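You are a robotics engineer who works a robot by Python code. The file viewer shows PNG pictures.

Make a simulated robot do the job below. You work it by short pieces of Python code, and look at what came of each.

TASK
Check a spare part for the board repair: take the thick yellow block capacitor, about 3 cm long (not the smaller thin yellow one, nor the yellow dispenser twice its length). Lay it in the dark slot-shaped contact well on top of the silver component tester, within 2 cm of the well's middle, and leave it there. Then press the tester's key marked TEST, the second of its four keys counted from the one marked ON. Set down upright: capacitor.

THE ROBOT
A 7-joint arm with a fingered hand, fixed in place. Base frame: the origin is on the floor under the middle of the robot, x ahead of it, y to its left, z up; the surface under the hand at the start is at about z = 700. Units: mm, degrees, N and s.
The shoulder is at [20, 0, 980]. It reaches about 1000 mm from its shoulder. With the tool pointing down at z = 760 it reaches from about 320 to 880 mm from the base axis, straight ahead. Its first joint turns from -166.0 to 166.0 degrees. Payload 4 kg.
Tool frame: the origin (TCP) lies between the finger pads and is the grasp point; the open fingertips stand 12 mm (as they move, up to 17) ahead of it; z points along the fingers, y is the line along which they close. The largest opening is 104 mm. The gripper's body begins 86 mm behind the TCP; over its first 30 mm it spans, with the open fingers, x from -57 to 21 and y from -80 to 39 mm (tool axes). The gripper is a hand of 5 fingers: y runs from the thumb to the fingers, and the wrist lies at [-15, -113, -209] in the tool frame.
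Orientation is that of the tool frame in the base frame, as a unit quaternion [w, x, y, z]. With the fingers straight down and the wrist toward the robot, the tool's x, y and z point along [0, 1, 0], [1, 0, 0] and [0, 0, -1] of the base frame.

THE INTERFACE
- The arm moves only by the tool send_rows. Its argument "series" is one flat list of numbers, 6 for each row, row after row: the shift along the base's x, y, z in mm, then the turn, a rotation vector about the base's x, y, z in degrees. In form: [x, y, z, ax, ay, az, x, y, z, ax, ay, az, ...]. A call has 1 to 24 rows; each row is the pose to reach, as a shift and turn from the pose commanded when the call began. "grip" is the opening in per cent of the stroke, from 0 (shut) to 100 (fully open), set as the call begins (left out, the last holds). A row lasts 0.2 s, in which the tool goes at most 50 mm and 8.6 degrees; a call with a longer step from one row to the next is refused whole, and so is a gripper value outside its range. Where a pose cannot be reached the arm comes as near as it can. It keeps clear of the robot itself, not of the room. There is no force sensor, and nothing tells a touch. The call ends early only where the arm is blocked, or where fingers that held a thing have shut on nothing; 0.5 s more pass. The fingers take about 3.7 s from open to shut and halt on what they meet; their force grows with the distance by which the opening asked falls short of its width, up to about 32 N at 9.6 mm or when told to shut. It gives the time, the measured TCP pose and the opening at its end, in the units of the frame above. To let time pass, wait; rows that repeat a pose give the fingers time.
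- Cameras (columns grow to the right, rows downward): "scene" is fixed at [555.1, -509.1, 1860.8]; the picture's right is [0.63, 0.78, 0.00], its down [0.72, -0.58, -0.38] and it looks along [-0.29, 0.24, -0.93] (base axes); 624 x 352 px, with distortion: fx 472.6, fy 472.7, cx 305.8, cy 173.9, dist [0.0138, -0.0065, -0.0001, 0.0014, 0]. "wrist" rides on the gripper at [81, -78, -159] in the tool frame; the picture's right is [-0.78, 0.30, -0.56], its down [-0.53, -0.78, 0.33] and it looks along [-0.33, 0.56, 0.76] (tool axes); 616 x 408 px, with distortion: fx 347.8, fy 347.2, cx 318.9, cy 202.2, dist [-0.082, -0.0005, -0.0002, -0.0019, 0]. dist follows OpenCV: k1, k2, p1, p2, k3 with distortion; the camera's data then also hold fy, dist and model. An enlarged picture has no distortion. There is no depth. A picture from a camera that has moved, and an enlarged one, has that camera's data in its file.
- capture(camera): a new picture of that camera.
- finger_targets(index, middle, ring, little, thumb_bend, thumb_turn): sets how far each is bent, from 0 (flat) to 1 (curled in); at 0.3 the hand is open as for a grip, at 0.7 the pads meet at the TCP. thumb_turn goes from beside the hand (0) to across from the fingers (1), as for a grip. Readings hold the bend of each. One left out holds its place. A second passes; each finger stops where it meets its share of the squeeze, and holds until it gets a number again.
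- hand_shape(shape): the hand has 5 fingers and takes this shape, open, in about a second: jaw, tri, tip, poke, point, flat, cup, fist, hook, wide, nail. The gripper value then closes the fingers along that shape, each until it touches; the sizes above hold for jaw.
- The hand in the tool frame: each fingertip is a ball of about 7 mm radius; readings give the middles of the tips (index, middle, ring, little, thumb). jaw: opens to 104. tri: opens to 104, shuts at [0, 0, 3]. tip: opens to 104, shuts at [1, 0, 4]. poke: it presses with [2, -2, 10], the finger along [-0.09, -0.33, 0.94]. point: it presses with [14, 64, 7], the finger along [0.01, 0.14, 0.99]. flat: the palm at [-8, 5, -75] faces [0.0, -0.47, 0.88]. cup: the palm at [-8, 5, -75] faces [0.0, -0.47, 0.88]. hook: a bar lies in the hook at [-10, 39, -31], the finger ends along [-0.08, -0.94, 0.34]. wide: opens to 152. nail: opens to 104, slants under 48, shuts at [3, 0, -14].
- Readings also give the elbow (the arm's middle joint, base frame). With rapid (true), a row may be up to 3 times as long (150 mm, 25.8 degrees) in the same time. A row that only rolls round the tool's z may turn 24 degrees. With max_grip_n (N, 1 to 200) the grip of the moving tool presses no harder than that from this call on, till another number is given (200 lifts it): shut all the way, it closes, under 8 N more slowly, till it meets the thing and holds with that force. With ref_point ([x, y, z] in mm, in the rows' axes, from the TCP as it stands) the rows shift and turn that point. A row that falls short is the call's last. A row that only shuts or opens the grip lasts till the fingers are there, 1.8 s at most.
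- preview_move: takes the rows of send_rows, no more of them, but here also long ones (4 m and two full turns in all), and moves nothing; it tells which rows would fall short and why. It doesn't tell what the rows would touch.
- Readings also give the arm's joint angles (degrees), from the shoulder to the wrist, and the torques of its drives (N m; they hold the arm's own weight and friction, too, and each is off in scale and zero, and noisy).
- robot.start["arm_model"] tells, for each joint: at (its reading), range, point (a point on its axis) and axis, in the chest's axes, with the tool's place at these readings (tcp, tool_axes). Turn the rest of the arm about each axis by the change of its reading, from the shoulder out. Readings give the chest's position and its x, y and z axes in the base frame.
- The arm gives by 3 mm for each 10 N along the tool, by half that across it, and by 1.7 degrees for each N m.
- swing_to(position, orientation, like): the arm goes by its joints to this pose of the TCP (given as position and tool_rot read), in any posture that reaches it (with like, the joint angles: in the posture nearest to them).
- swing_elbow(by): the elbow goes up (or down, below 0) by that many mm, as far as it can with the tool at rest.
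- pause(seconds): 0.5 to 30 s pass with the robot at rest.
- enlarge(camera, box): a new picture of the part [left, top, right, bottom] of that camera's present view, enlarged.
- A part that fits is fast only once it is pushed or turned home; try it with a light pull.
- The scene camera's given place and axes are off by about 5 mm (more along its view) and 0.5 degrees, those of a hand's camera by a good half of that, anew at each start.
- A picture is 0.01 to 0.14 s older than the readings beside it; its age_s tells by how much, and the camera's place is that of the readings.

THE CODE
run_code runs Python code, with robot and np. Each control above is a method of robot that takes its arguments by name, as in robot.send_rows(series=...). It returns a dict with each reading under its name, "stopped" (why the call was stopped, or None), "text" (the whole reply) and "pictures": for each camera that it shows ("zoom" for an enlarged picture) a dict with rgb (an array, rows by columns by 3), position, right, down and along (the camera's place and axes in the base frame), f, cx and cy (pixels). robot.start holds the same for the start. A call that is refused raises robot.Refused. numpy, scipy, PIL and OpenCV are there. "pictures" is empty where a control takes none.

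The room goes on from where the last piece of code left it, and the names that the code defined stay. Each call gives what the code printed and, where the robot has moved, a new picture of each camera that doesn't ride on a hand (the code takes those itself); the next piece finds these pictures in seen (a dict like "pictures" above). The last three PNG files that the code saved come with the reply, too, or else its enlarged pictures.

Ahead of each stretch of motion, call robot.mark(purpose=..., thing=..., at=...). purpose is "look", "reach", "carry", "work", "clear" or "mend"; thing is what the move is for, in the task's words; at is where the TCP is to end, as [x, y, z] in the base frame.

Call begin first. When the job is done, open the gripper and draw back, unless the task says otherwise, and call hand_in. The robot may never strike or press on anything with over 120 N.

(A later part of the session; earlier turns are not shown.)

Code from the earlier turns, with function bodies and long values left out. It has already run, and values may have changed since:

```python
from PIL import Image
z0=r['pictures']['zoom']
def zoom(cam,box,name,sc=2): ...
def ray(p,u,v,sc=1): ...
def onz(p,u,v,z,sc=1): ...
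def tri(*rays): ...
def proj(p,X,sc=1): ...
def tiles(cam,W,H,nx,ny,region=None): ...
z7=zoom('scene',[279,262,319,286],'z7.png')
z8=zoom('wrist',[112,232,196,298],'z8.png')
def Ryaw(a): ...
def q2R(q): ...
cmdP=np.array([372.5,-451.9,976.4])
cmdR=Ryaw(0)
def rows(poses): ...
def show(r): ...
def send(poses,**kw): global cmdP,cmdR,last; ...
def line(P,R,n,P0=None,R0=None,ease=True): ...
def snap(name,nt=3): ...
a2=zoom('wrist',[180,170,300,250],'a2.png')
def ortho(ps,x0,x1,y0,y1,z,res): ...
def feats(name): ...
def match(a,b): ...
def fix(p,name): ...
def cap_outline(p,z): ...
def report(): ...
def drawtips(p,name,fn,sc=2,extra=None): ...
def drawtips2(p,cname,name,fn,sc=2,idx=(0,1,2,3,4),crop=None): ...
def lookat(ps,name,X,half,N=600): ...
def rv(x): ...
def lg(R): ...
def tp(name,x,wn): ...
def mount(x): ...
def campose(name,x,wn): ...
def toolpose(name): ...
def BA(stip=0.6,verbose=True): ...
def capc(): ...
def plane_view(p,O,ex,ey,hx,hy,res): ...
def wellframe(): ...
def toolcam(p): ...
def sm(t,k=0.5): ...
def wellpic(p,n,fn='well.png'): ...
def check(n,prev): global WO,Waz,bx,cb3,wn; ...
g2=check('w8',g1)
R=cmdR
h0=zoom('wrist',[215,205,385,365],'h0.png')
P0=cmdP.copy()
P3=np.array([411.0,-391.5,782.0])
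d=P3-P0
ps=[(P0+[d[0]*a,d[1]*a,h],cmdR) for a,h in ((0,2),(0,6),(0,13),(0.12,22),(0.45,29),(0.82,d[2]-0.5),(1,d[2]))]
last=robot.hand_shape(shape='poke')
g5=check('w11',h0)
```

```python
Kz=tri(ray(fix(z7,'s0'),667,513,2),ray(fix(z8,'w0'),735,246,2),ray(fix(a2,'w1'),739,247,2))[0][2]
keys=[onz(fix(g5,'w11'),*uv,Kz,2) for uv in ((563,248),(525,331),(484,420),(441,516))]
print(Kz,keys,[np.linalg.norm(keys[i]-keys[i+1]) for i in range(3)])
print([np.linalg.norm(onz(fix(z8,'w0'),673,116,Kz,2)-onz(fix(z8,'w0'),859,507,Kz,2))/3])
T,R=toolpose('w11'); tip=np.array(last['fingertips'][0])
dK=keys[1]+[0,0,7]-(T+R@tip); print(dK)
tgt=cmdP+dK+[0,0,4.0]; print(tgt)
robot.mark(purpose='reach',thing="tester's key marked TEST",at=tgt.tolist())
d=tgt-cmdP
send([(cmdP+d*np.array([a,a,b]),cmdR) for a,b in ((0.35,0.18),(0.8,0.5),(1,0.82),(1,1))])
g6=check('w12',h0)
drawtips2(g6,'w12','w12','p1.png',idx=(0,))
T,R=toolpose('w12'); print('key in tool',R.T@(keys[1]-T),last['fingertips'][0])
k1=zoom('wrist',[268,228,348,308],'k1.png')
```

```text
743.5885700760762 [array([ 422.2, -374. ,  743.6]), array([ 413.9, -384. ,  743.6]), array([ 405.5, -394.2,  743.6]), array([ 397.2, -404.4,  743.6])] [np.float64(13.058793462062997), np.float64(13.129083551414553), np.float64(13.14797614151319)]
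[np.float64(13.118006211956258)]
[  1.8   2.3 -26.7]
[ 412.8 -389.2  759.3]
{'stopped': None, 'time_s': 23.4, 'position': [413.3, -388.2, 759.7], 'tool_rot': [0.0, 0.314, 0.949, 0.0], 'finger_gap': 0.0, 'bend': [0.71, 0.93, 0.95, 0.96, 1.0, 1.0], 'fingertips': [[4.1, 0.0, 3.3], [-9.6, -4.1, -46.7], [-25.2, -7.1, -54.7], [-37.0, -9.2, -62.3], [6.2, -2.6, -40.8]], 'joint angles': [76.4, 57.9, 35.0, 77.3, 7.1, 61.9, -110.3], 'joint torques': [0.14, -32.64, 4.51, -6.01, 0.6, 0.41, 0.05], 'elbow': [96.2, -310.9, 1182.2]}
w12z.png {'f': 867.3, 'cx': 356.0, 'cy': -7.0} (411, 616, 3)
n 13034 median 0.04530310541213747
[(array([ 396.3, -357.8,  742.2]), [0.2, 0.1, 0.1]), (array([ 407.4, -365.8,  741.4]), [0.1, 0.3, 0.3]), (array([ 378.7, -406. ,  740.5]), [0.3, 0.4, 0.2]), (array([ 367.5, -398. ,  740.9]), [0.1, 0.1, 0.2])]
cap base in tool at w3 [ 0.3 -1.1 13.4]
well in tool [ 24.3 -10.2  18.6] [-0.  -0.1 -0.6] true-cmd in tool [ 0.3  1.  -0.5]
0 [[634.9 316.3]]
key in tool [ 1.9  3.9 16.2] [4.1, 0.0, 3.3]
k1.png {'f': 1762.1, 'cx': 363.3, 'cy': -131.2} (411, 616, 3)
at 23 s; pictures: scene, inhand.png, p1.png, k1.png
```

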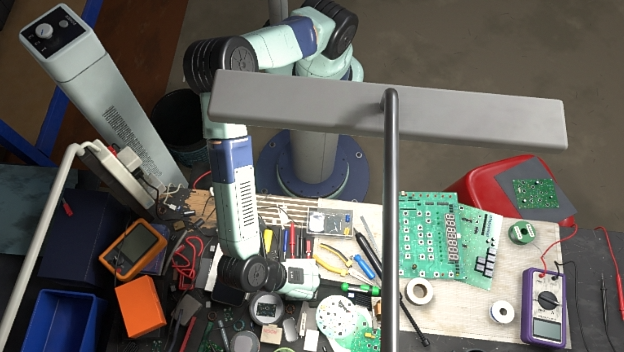

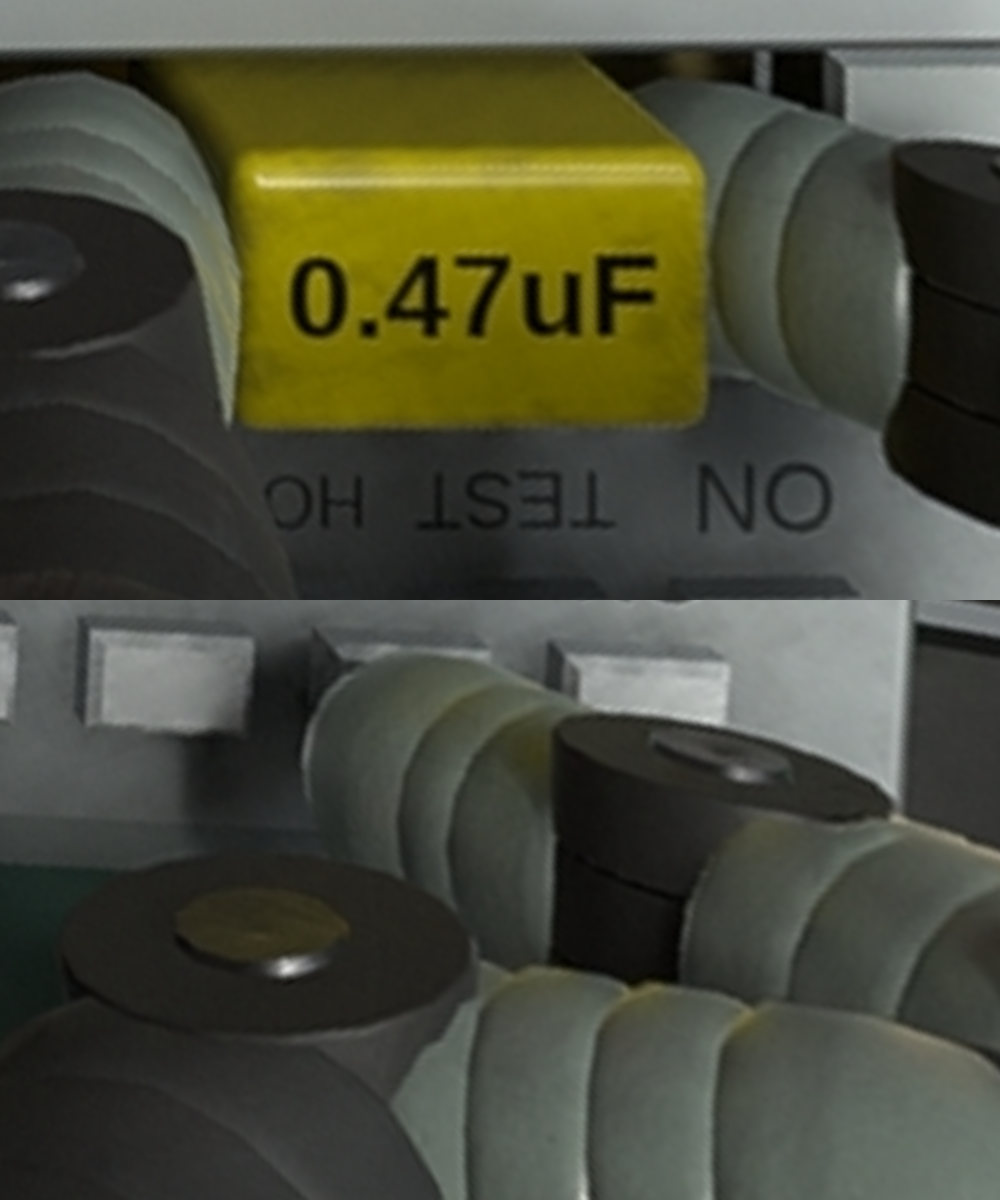

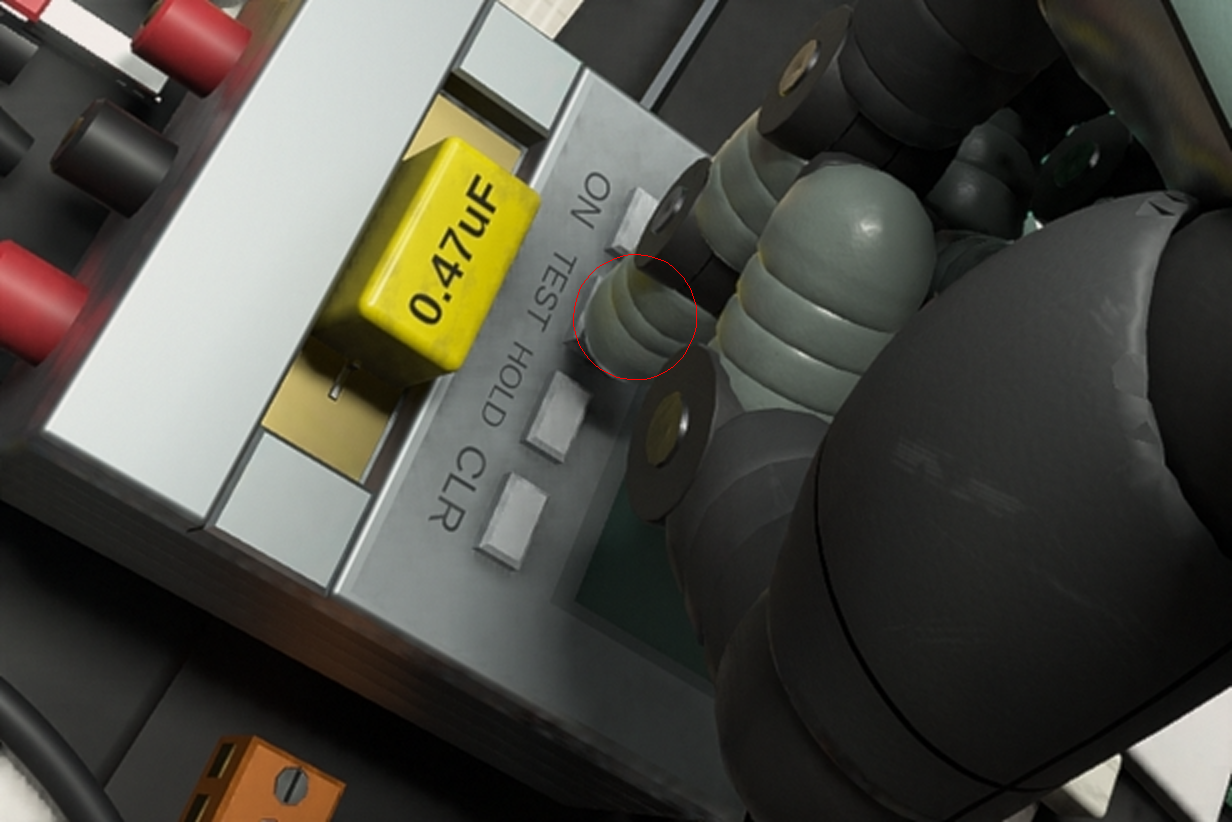

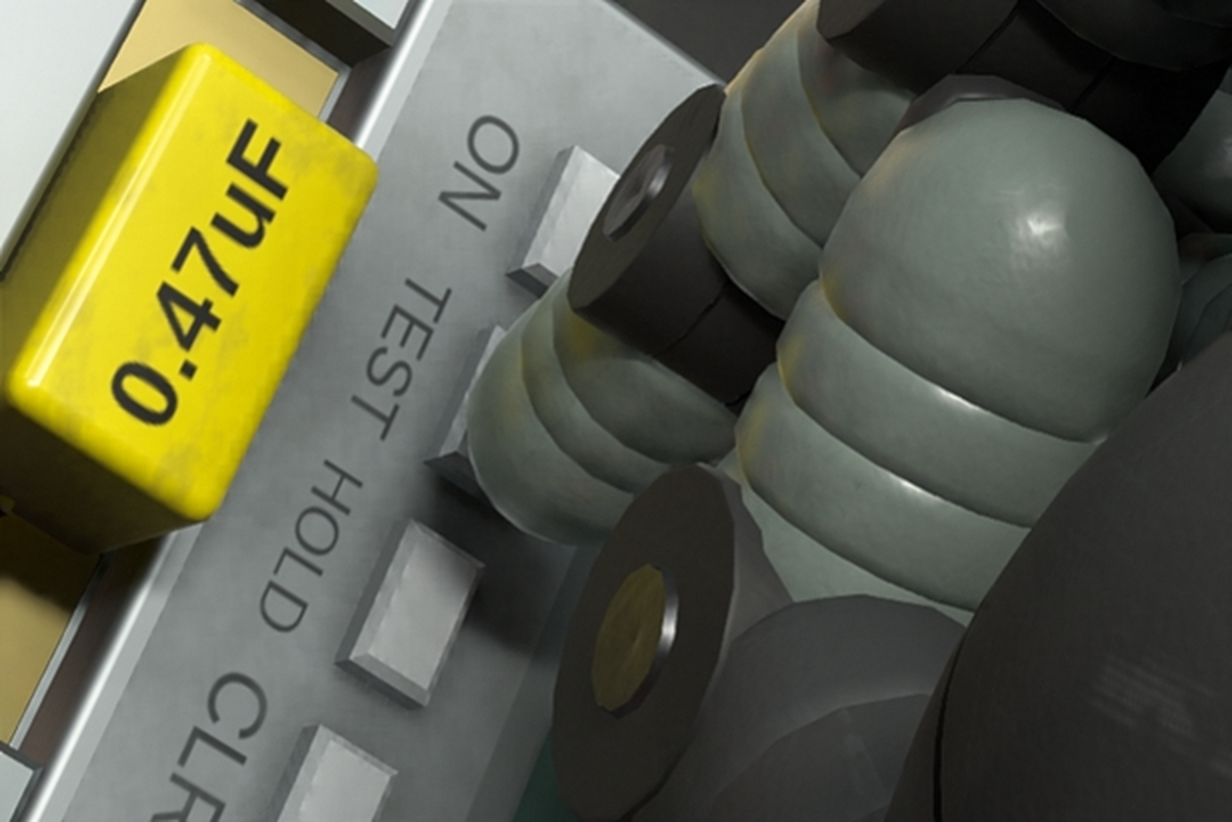

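```python
R=cmdR
tgt=cmdP+R@np.array([-0.9,3.6,8.6])
robot.mark(purpose='work',thing="tester's key marked TEST",at=tgt.tolist())
send([(cmdP+R@np.array(a),R) for a in ((-0.7,2.8,1.5),(-0.9,3.6,3.8),(-0.9,3.6,6.4),(-0.9,3.6,8.6))])
g7=check('w13',h0)
drawtips2(g7,'w13','w13','p1.png',idx=(0,))
T,R=toolpose('w13'); print('key in tool',R.T@(keys[1]-T),last['fingertips'][0])
k2=zoom('wrist',[268,228,348,308],'k2.png')
```

```text
{'stopped': None, 'time_s': 24.8, 'position': [416.9, -385.8, 754.8], 'tool_rot': [0.001, 0.314, 0.949, 0.001], 'finger_gap': 0.0, 'bend': [0.71, 0.93, 0.95, 0.96, 1.0, 1.0], 'fingertips': [[2.1, -1.2, 3.4], [-9.6, -4.1, -46.7], [-25.2, -7.1, -54.7], [-37.0, -9.2, -62.3], [6.2, -2.6, -40.8]], 'joint angles': [76.0, 58.5, 34.9, 77.4, 7.1, 61.1, -110.3], 'joint torques': [1.67, -29.05, 2.15, -4.33, -0.25, 0.05, 0.0], 'elbow': [98.0, -314.0, 1181.3]}
w13z.png {'f': 867.3, 'cx': 356.0, 'cy': -7.0} (411, 616, 3)
n 13717 median 0.04360759824386929
[(array([ 396.3, -357.9,  742.2]), [0.2, 0.1, 0.1]), (array([ 407.5, -365.8,  741.4]), [0.1, 0.3, 0.3]), (array([ 378.8, -406. ,  740.5]), [0.3, 0.4, 0.2]), (array([ 367.6, -398.1,  740.9]), [0.1, 0.1, 0.2])]
cap base in tool at w3 [ 0.3 -1.1 13.5]
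well in tool [ 25.5 -14.3  12.7] [ 0.1  0.  -0.6] true-cmd in tool [ 0.1  1.5 -3.3]
0 [[645.  333.5]]
key in tool [ 3.1 -0.3 10.5] [2.1, -1.2, 3.4]
k2.png {'f': 1762.1, 'cx': 363.3, 'cy': -131.2} (411, 616, 3)
at 25 s; pictures: scene, inhand.png, p1.png, k2.png
```

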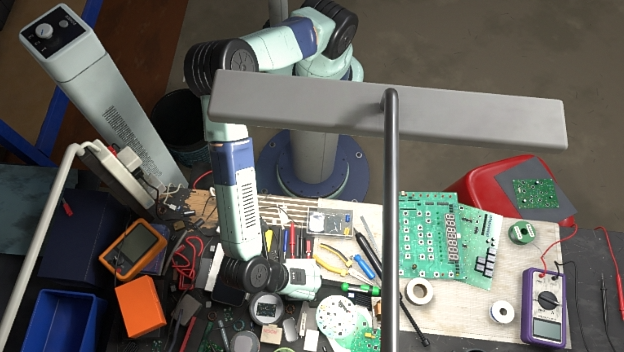

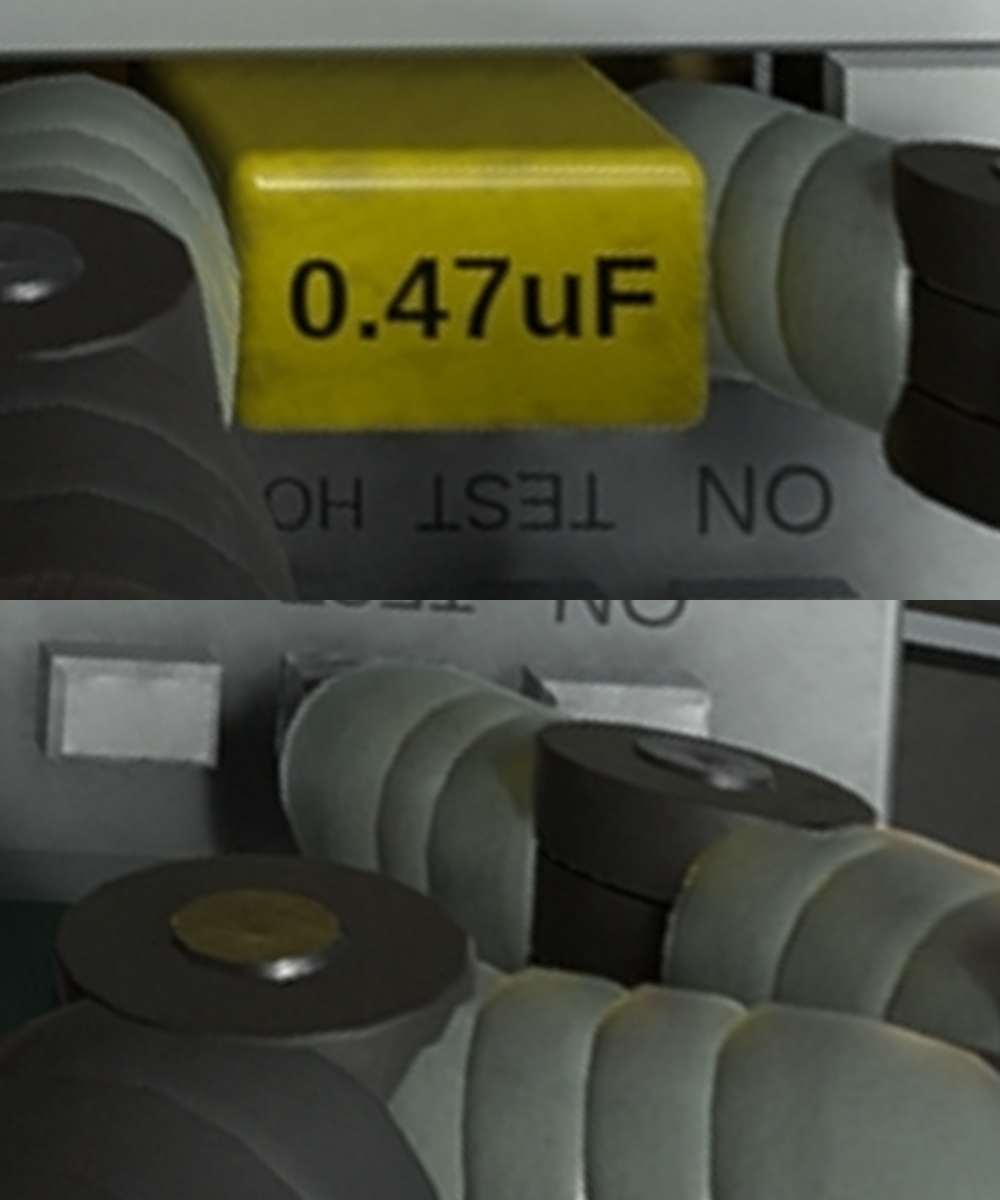

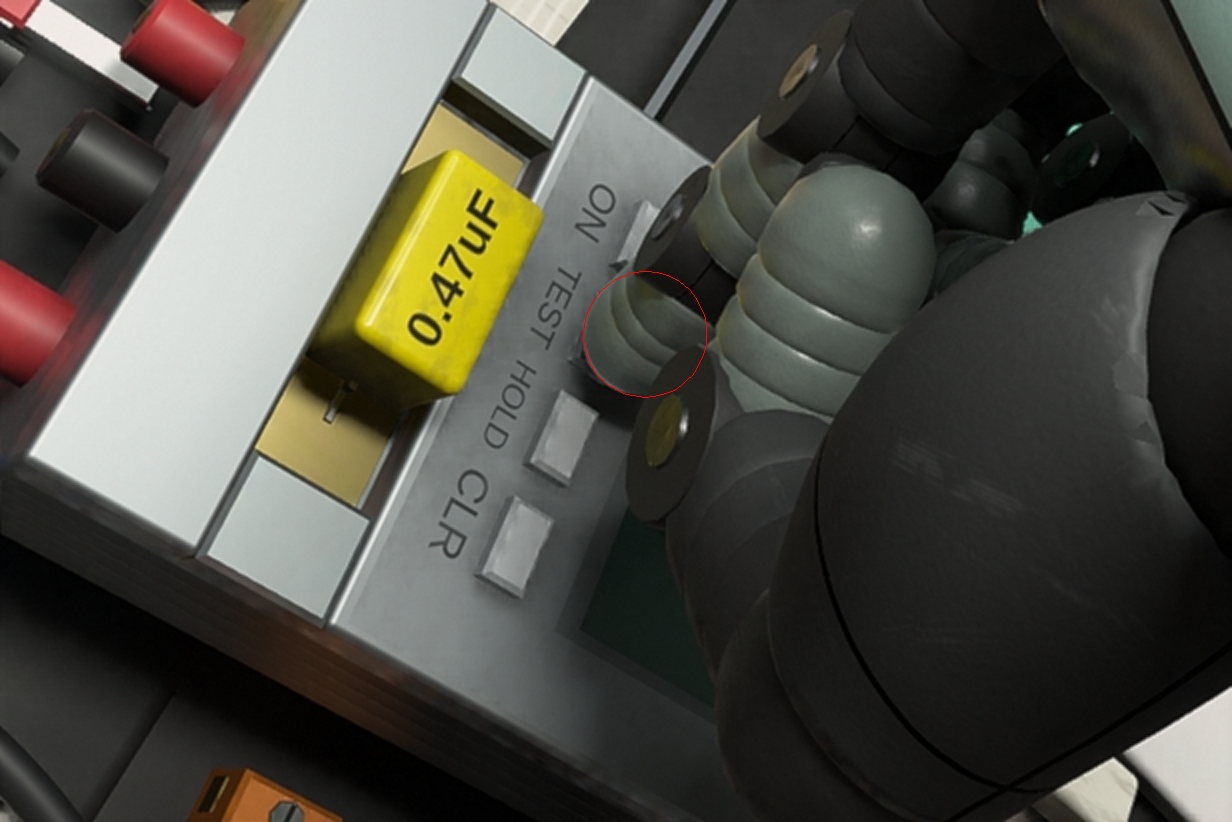

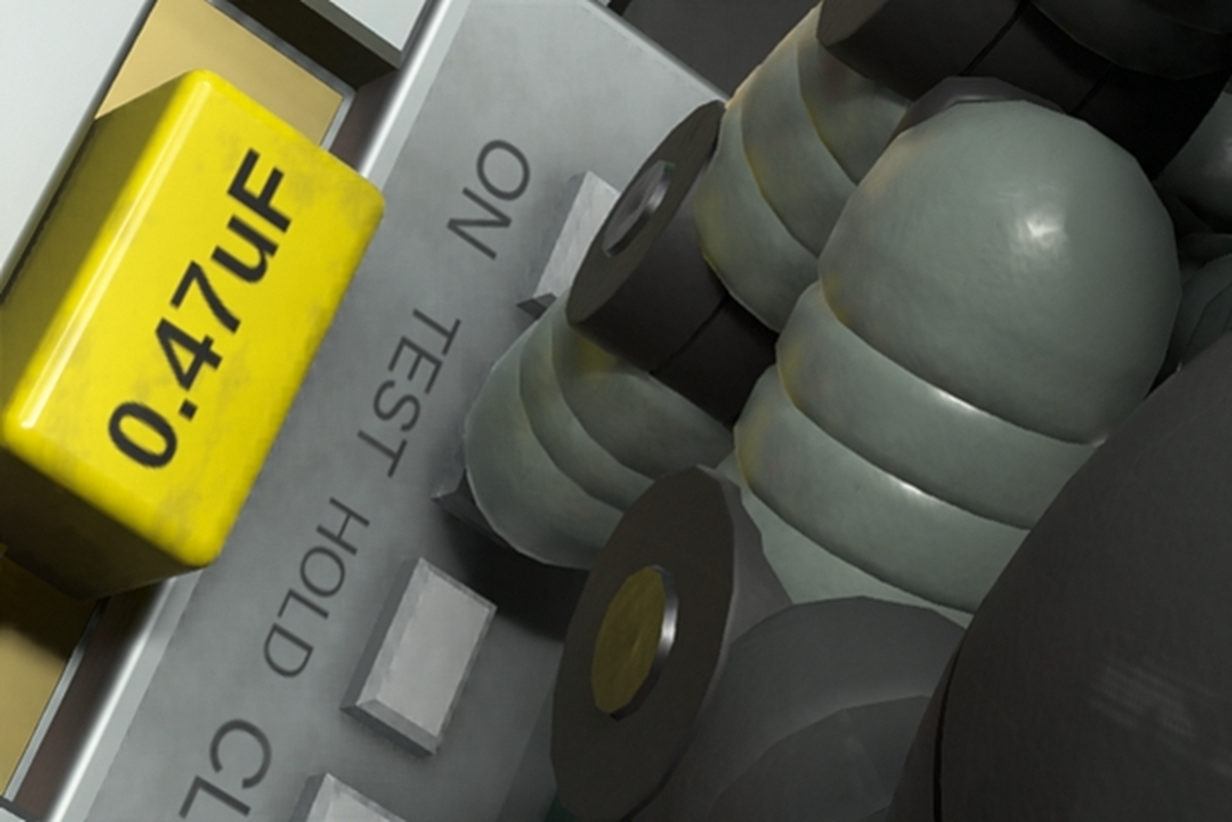

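```python
zs=[robot.enlarge(camera='wrist',box=[280,262,312,300])['pictures']['zoom'] for _ in range(4)]
k3=dict(zs[0]); k3['rgb']=np.mean([z['rgb'] for z in zs],0).astype(np.uint8); print(k3['f'])
ex=(keys[0]-keys[3]); ex/=np.linalg.norm(ex); ey=np.array([ex[1],-ex[0],0])
ims=[]
for p,n in ((k1,'w12'),(k3,'w13')):
    im=plane_view(fix(p,n),keys[1]-3*ex,ex,ey,19,7,0.03)
    ims.append(np.clip(255*(im/170.)**0.7,0,255).astype(np.uint8))
Image.fromarray(np.vstack(ims)).save('key.png')
im=np.clip(255*(k3['rgb']/170.)**0.7,0,255).astype(np.uint8)
Image.fromarray(im).resize((1232,822),Image.LANCZOS).save('k3.png')
```

```text
3688.6
at 25 s; pictures: key.png, k3.png
```

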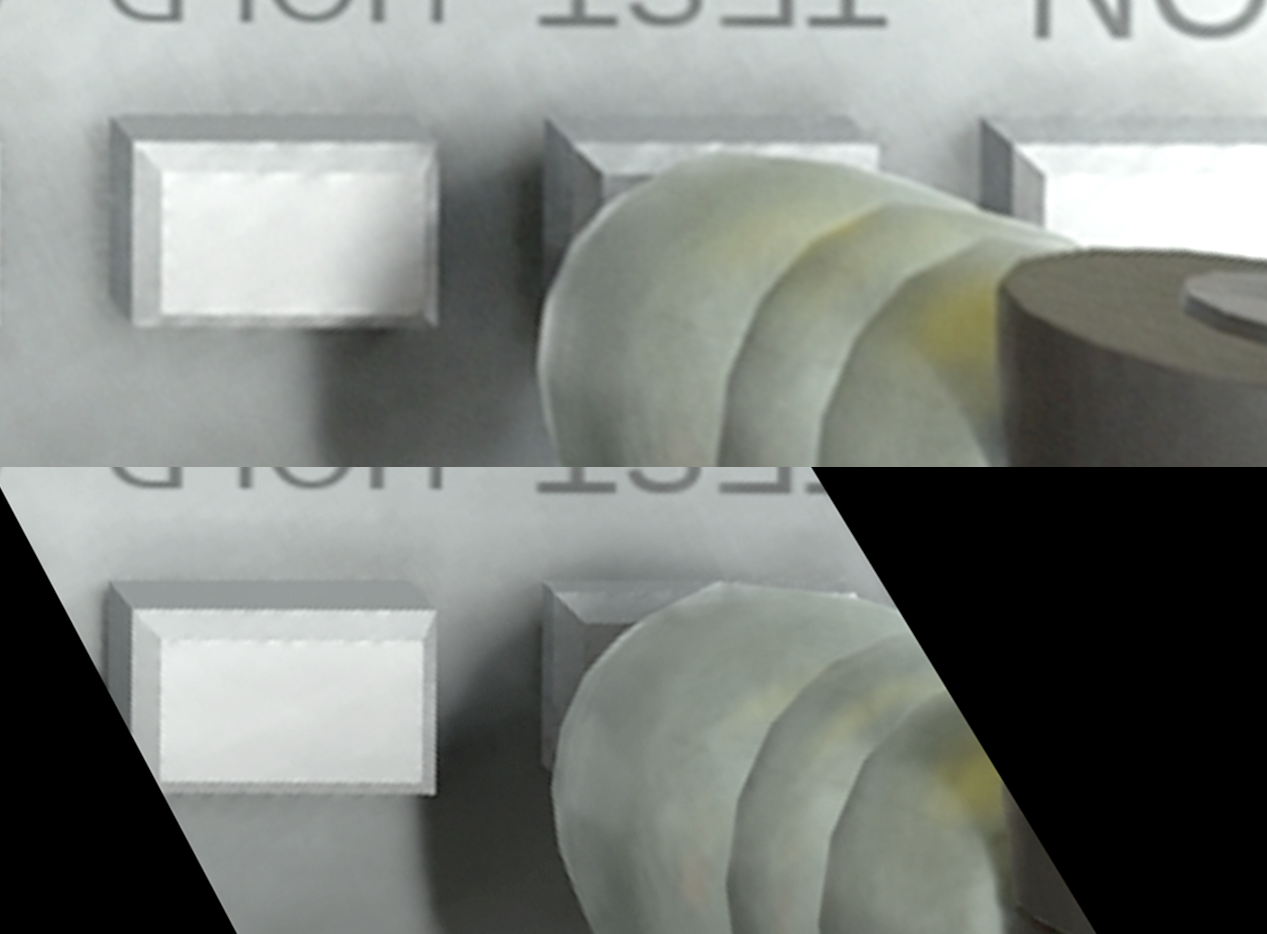

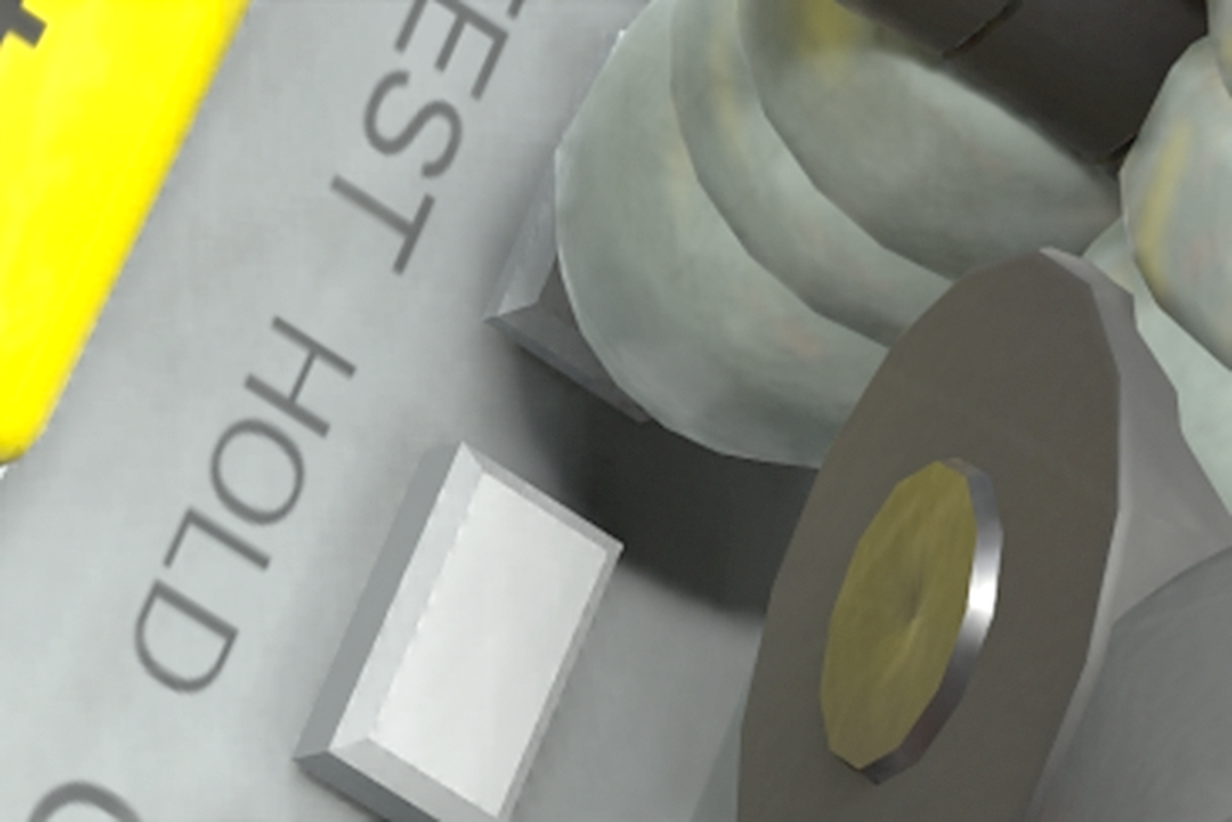

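```python
send([(cmdP+[0,0,-1.2],cmdR)])
k4=robot.enlarge(camera='wrist',box=[280,262,312,300])['pictures']['zoom']
ims=[]
for p,n in ((k3,'w13'),(k4,'w13')):
    im=plane_view(fix(p,n),keys[1]-3*ex,ex,ey,19,7,0.03)
    ims.append(np.clip(255*(im/170.)**0.7,0,255).astype(np.uint8))
Image.fromarray(np.vstack(ims)).save('key.png')
k5=zoom('wrist',[268,228,348,308],'k5.png')
```

```text
{'stopped': None, 'time_s': 25.3, 'position': [416.7, -386.1, 754.8], 'tool_rot': [0.0, 0.314, 0.949, 0.001], 'finger_gap': 0.0, 'bend': [0.71, 0.93, 0.95, 0.96, 1.0, 1.0], 'fingertips': [[1.7, 0.0, 3.1], [-9.6, -4.1, -46.7], [-25.2, -7.1, -54.7], [-37.0, -9.2, -62.3], [6.2, -2.6, -40.8]], 'joint angles': [76.0, 58.5, 34.9, 77.2, 7.1, 61.2, -110.3], 'joint torques': [0.68, -26.04, 1.26, -4.53, -0.41, -0.5, -0.09], 'elbow': [98.7, -318.0, 1179.7]}
k5.png {'f': 1762.1, 'cx': 363.3, 'cy': -131.2} (411, 616, 3)
at 25 s; pictures: scene, key.png, k5.png
```

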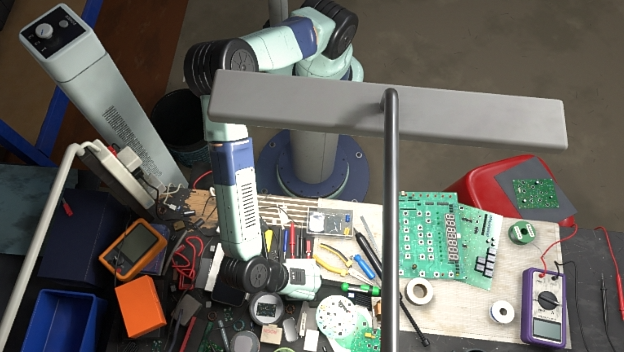

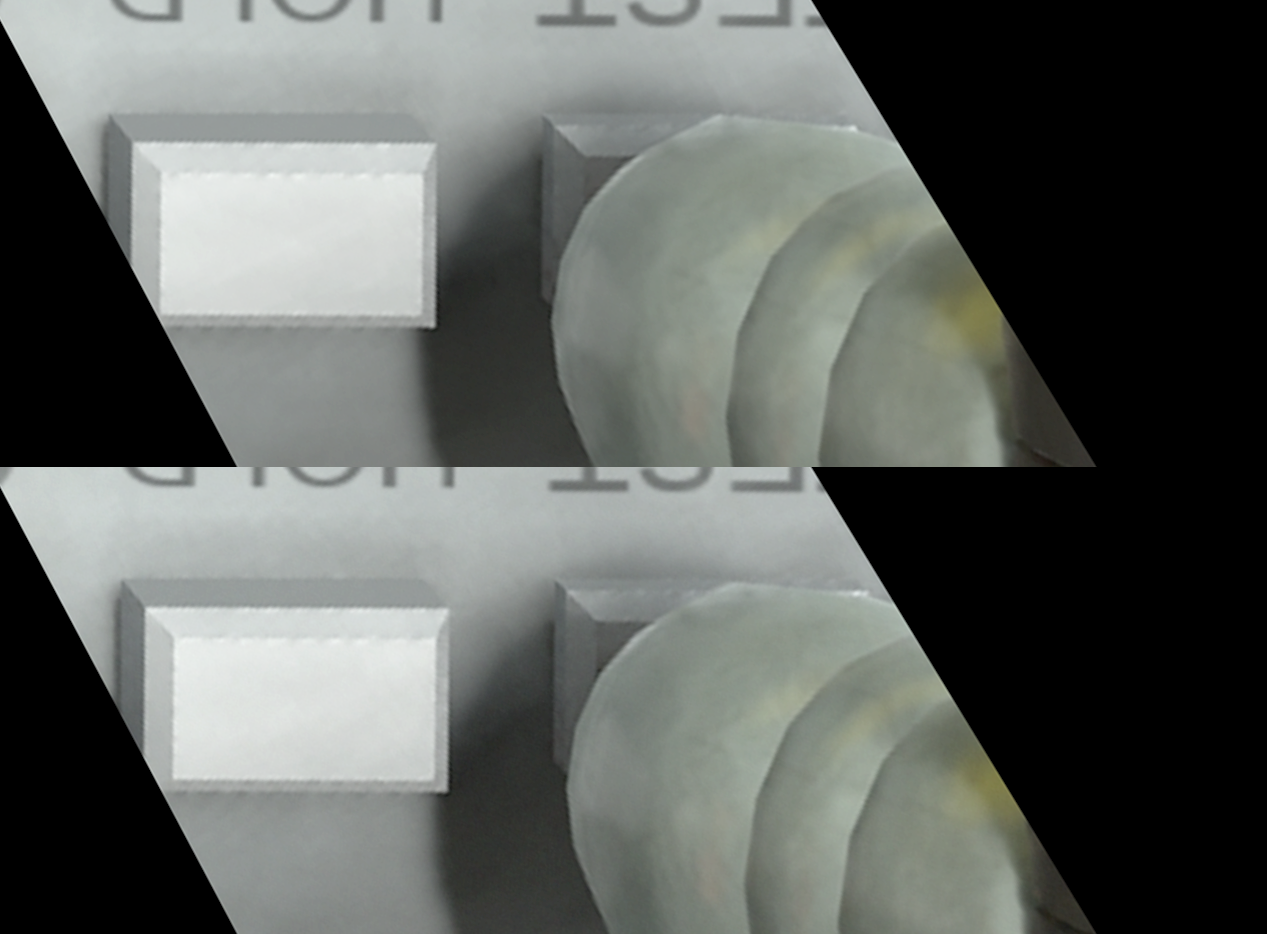

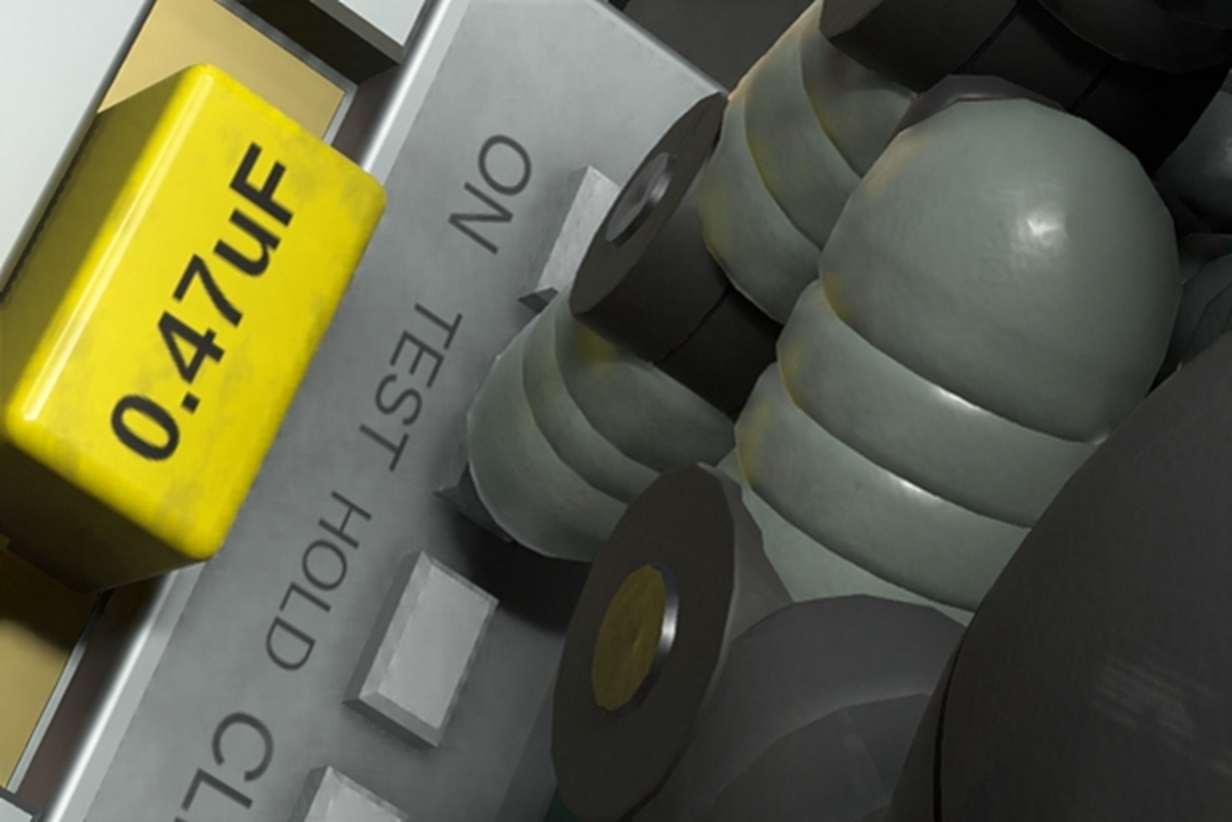

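```python
P0=cmdP.copy(); P3=np.array([375,-445,880.]); Pc=P0+[0,0,85]
robot.mark(purpose='clear',thing="tester's key marked TEST",at=P3.tolist())
ps=[]
for i in range(1,9):
    t=sm(i/8,0.8); ps.append(((1-t)**2*P0+2*t*(1-t)*Pc+t*t*P3,cmdR))
send(ps)
last=robot.hand_shape(shape='jaw'); show(last)
m1=zoom('scene',[255,250,351,304],'m1.png')
m2=zoom('wrist',[200,190,350,300],'m2.png')
m3=robot.enlarge(camera='scene',box=[220,190,400,352])['pictures']['zoom']
Image.fromarray(np.vstack([z0['rgb'],m3['rgb']])).resize((1248,1400),Image.LANCZOS).save('m3.png')
```

```text
{'stopped': None, 'time_s': 27.4, 'position': [375.5, -445.0, 879.2], 'tool_rot': [0.001, 0.314, 0.949, 0.001], 'finger_gap': 0.0, 'bend': [0.71, 0.93, 0.95, 0.96, 1.0, 1.0], 'fingertips': [[2.4, 1.5, 3.1], [-9.6, -4.1, -46.7], [-25.2, -7.1, -54.7], [-37.0, -9.2, -62.3], [6.2, -2.6, -40.8]], 'joint angles': [80.7, 50.9, 36.0, 67.9, 8.3, 78.9, -109.0], 'joint torques': [-0.14, -32.58, 3.62, -7.38, 0.69, 0.51, 0.12], 'elbow': [68.0, -290.8, 1220.6]}
{'stopped': None, 'time_s': 28.3, 'position': [375.6, -445.0, 879.1], 'tool_rot': [0.0, 0.314, 0.949, 0.0], 'finger_gap': 93.9, 'bend': [0.32, 0.36, 0.34, 0.4, 0.34, 0.98], 'fingertips': [[4.2, 56.2, 3.9], [-11.0, 52.1, 4.3], [-27.9, 54.3, 1.6], [-43.8, 48.1, -14.9], [0.8, -55.1, 3.4]], 'joint angles': [80.7, 50.9, 36.0, 67.9, 8.3, 79.0, -109.0], 'joint torques': [0.42, -33.48, 4.23, -7.08, 0.87, 0.51, 0.1], 'elbow': [65.6, -292.5, 1218.7]}
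m1.png {'f': 3069.9, 'cx': 330.4, 'cy': -494.0} (350, 624, 3)
m2.png {'f': 1277.7, 'cx': 471.8, 'cy': 45.0} (411, 616, 3)
at 31 s; pictures: scene, m1.png, m2.png, m3.png
```

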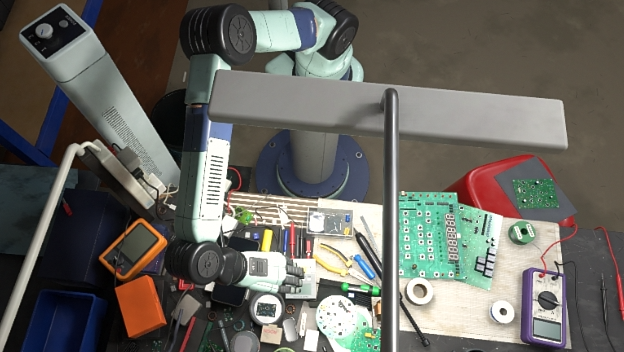

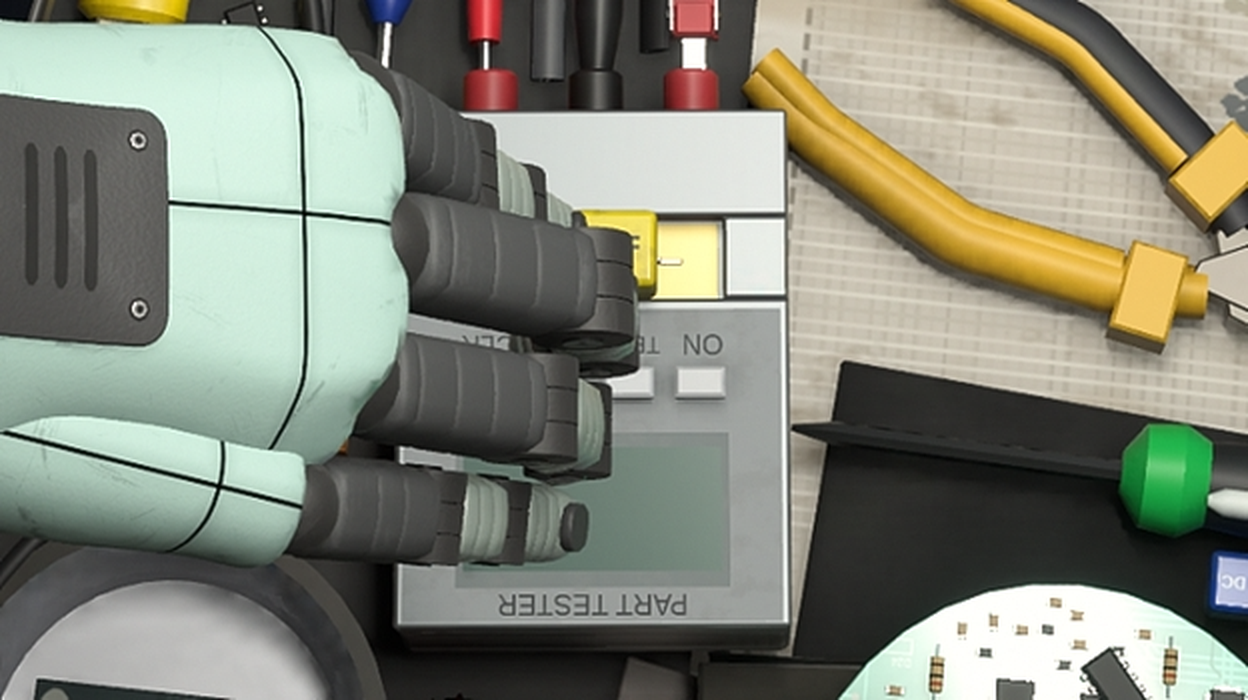

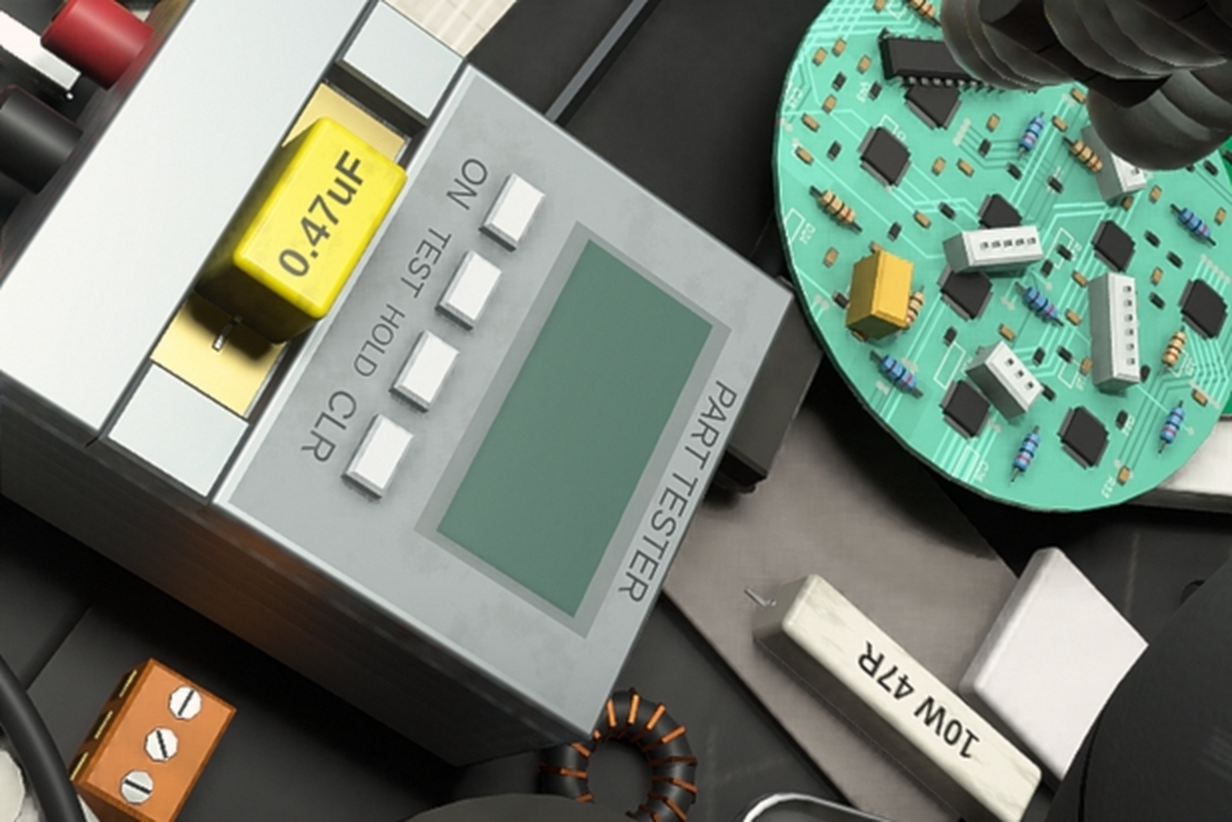

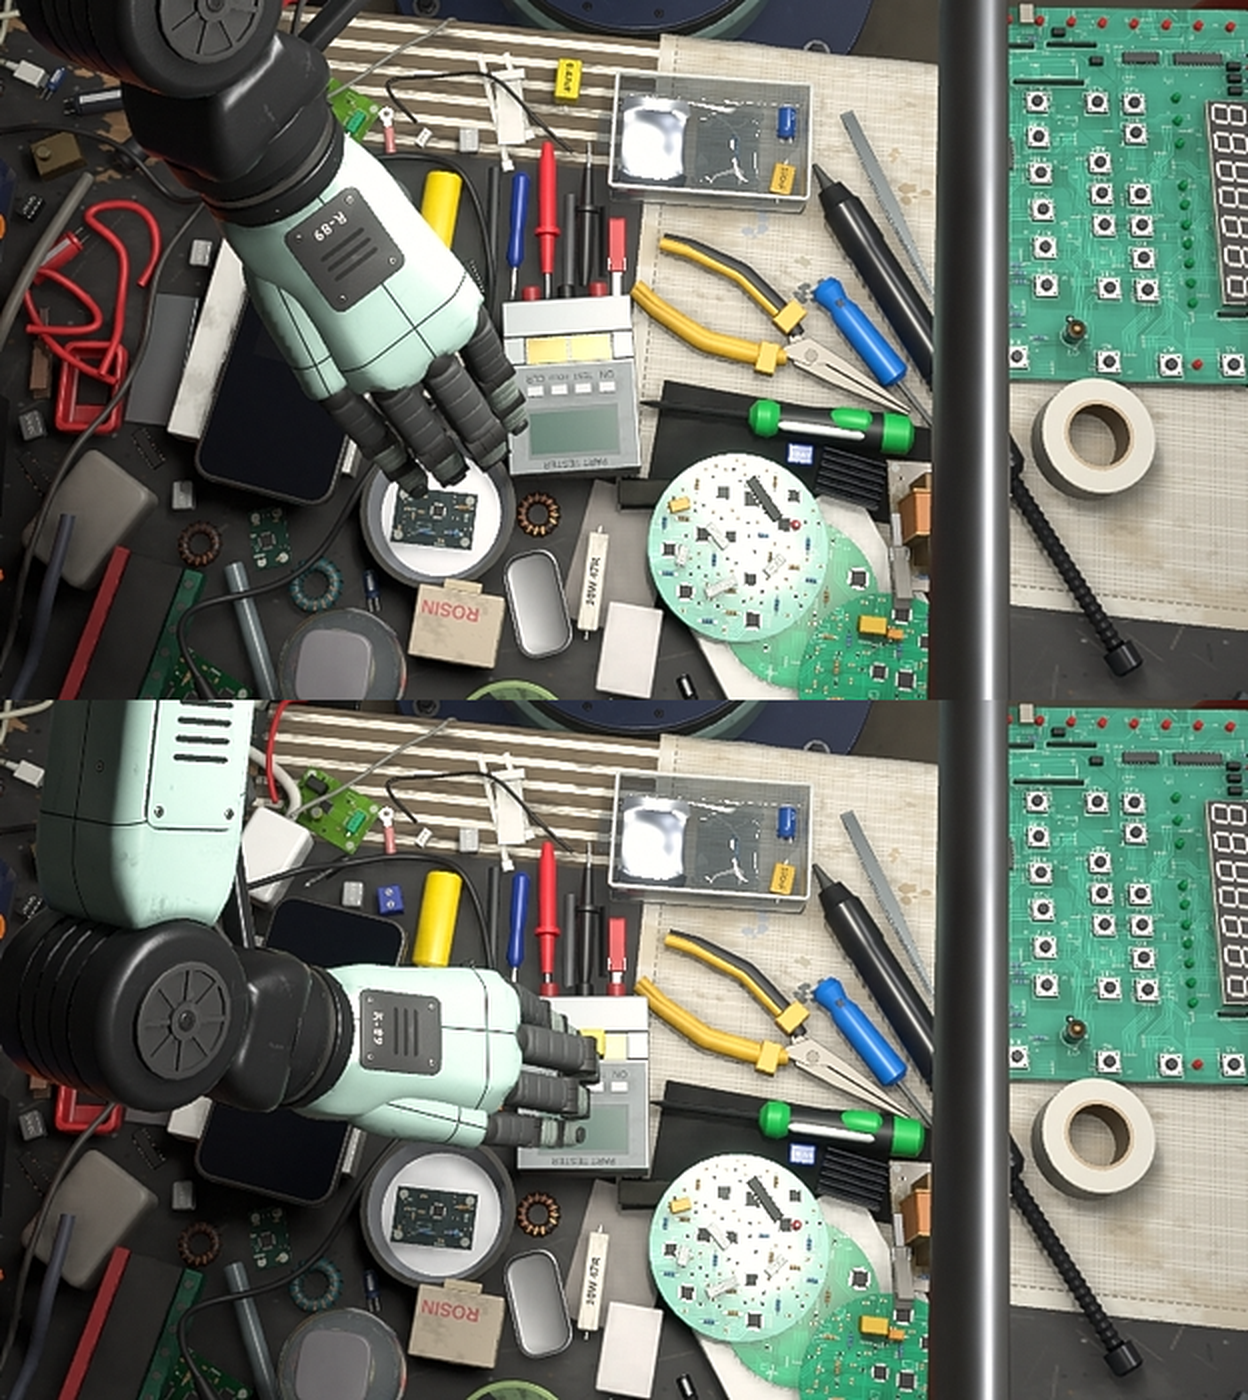

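Request:
hand_in()

```text
Handed in.
```

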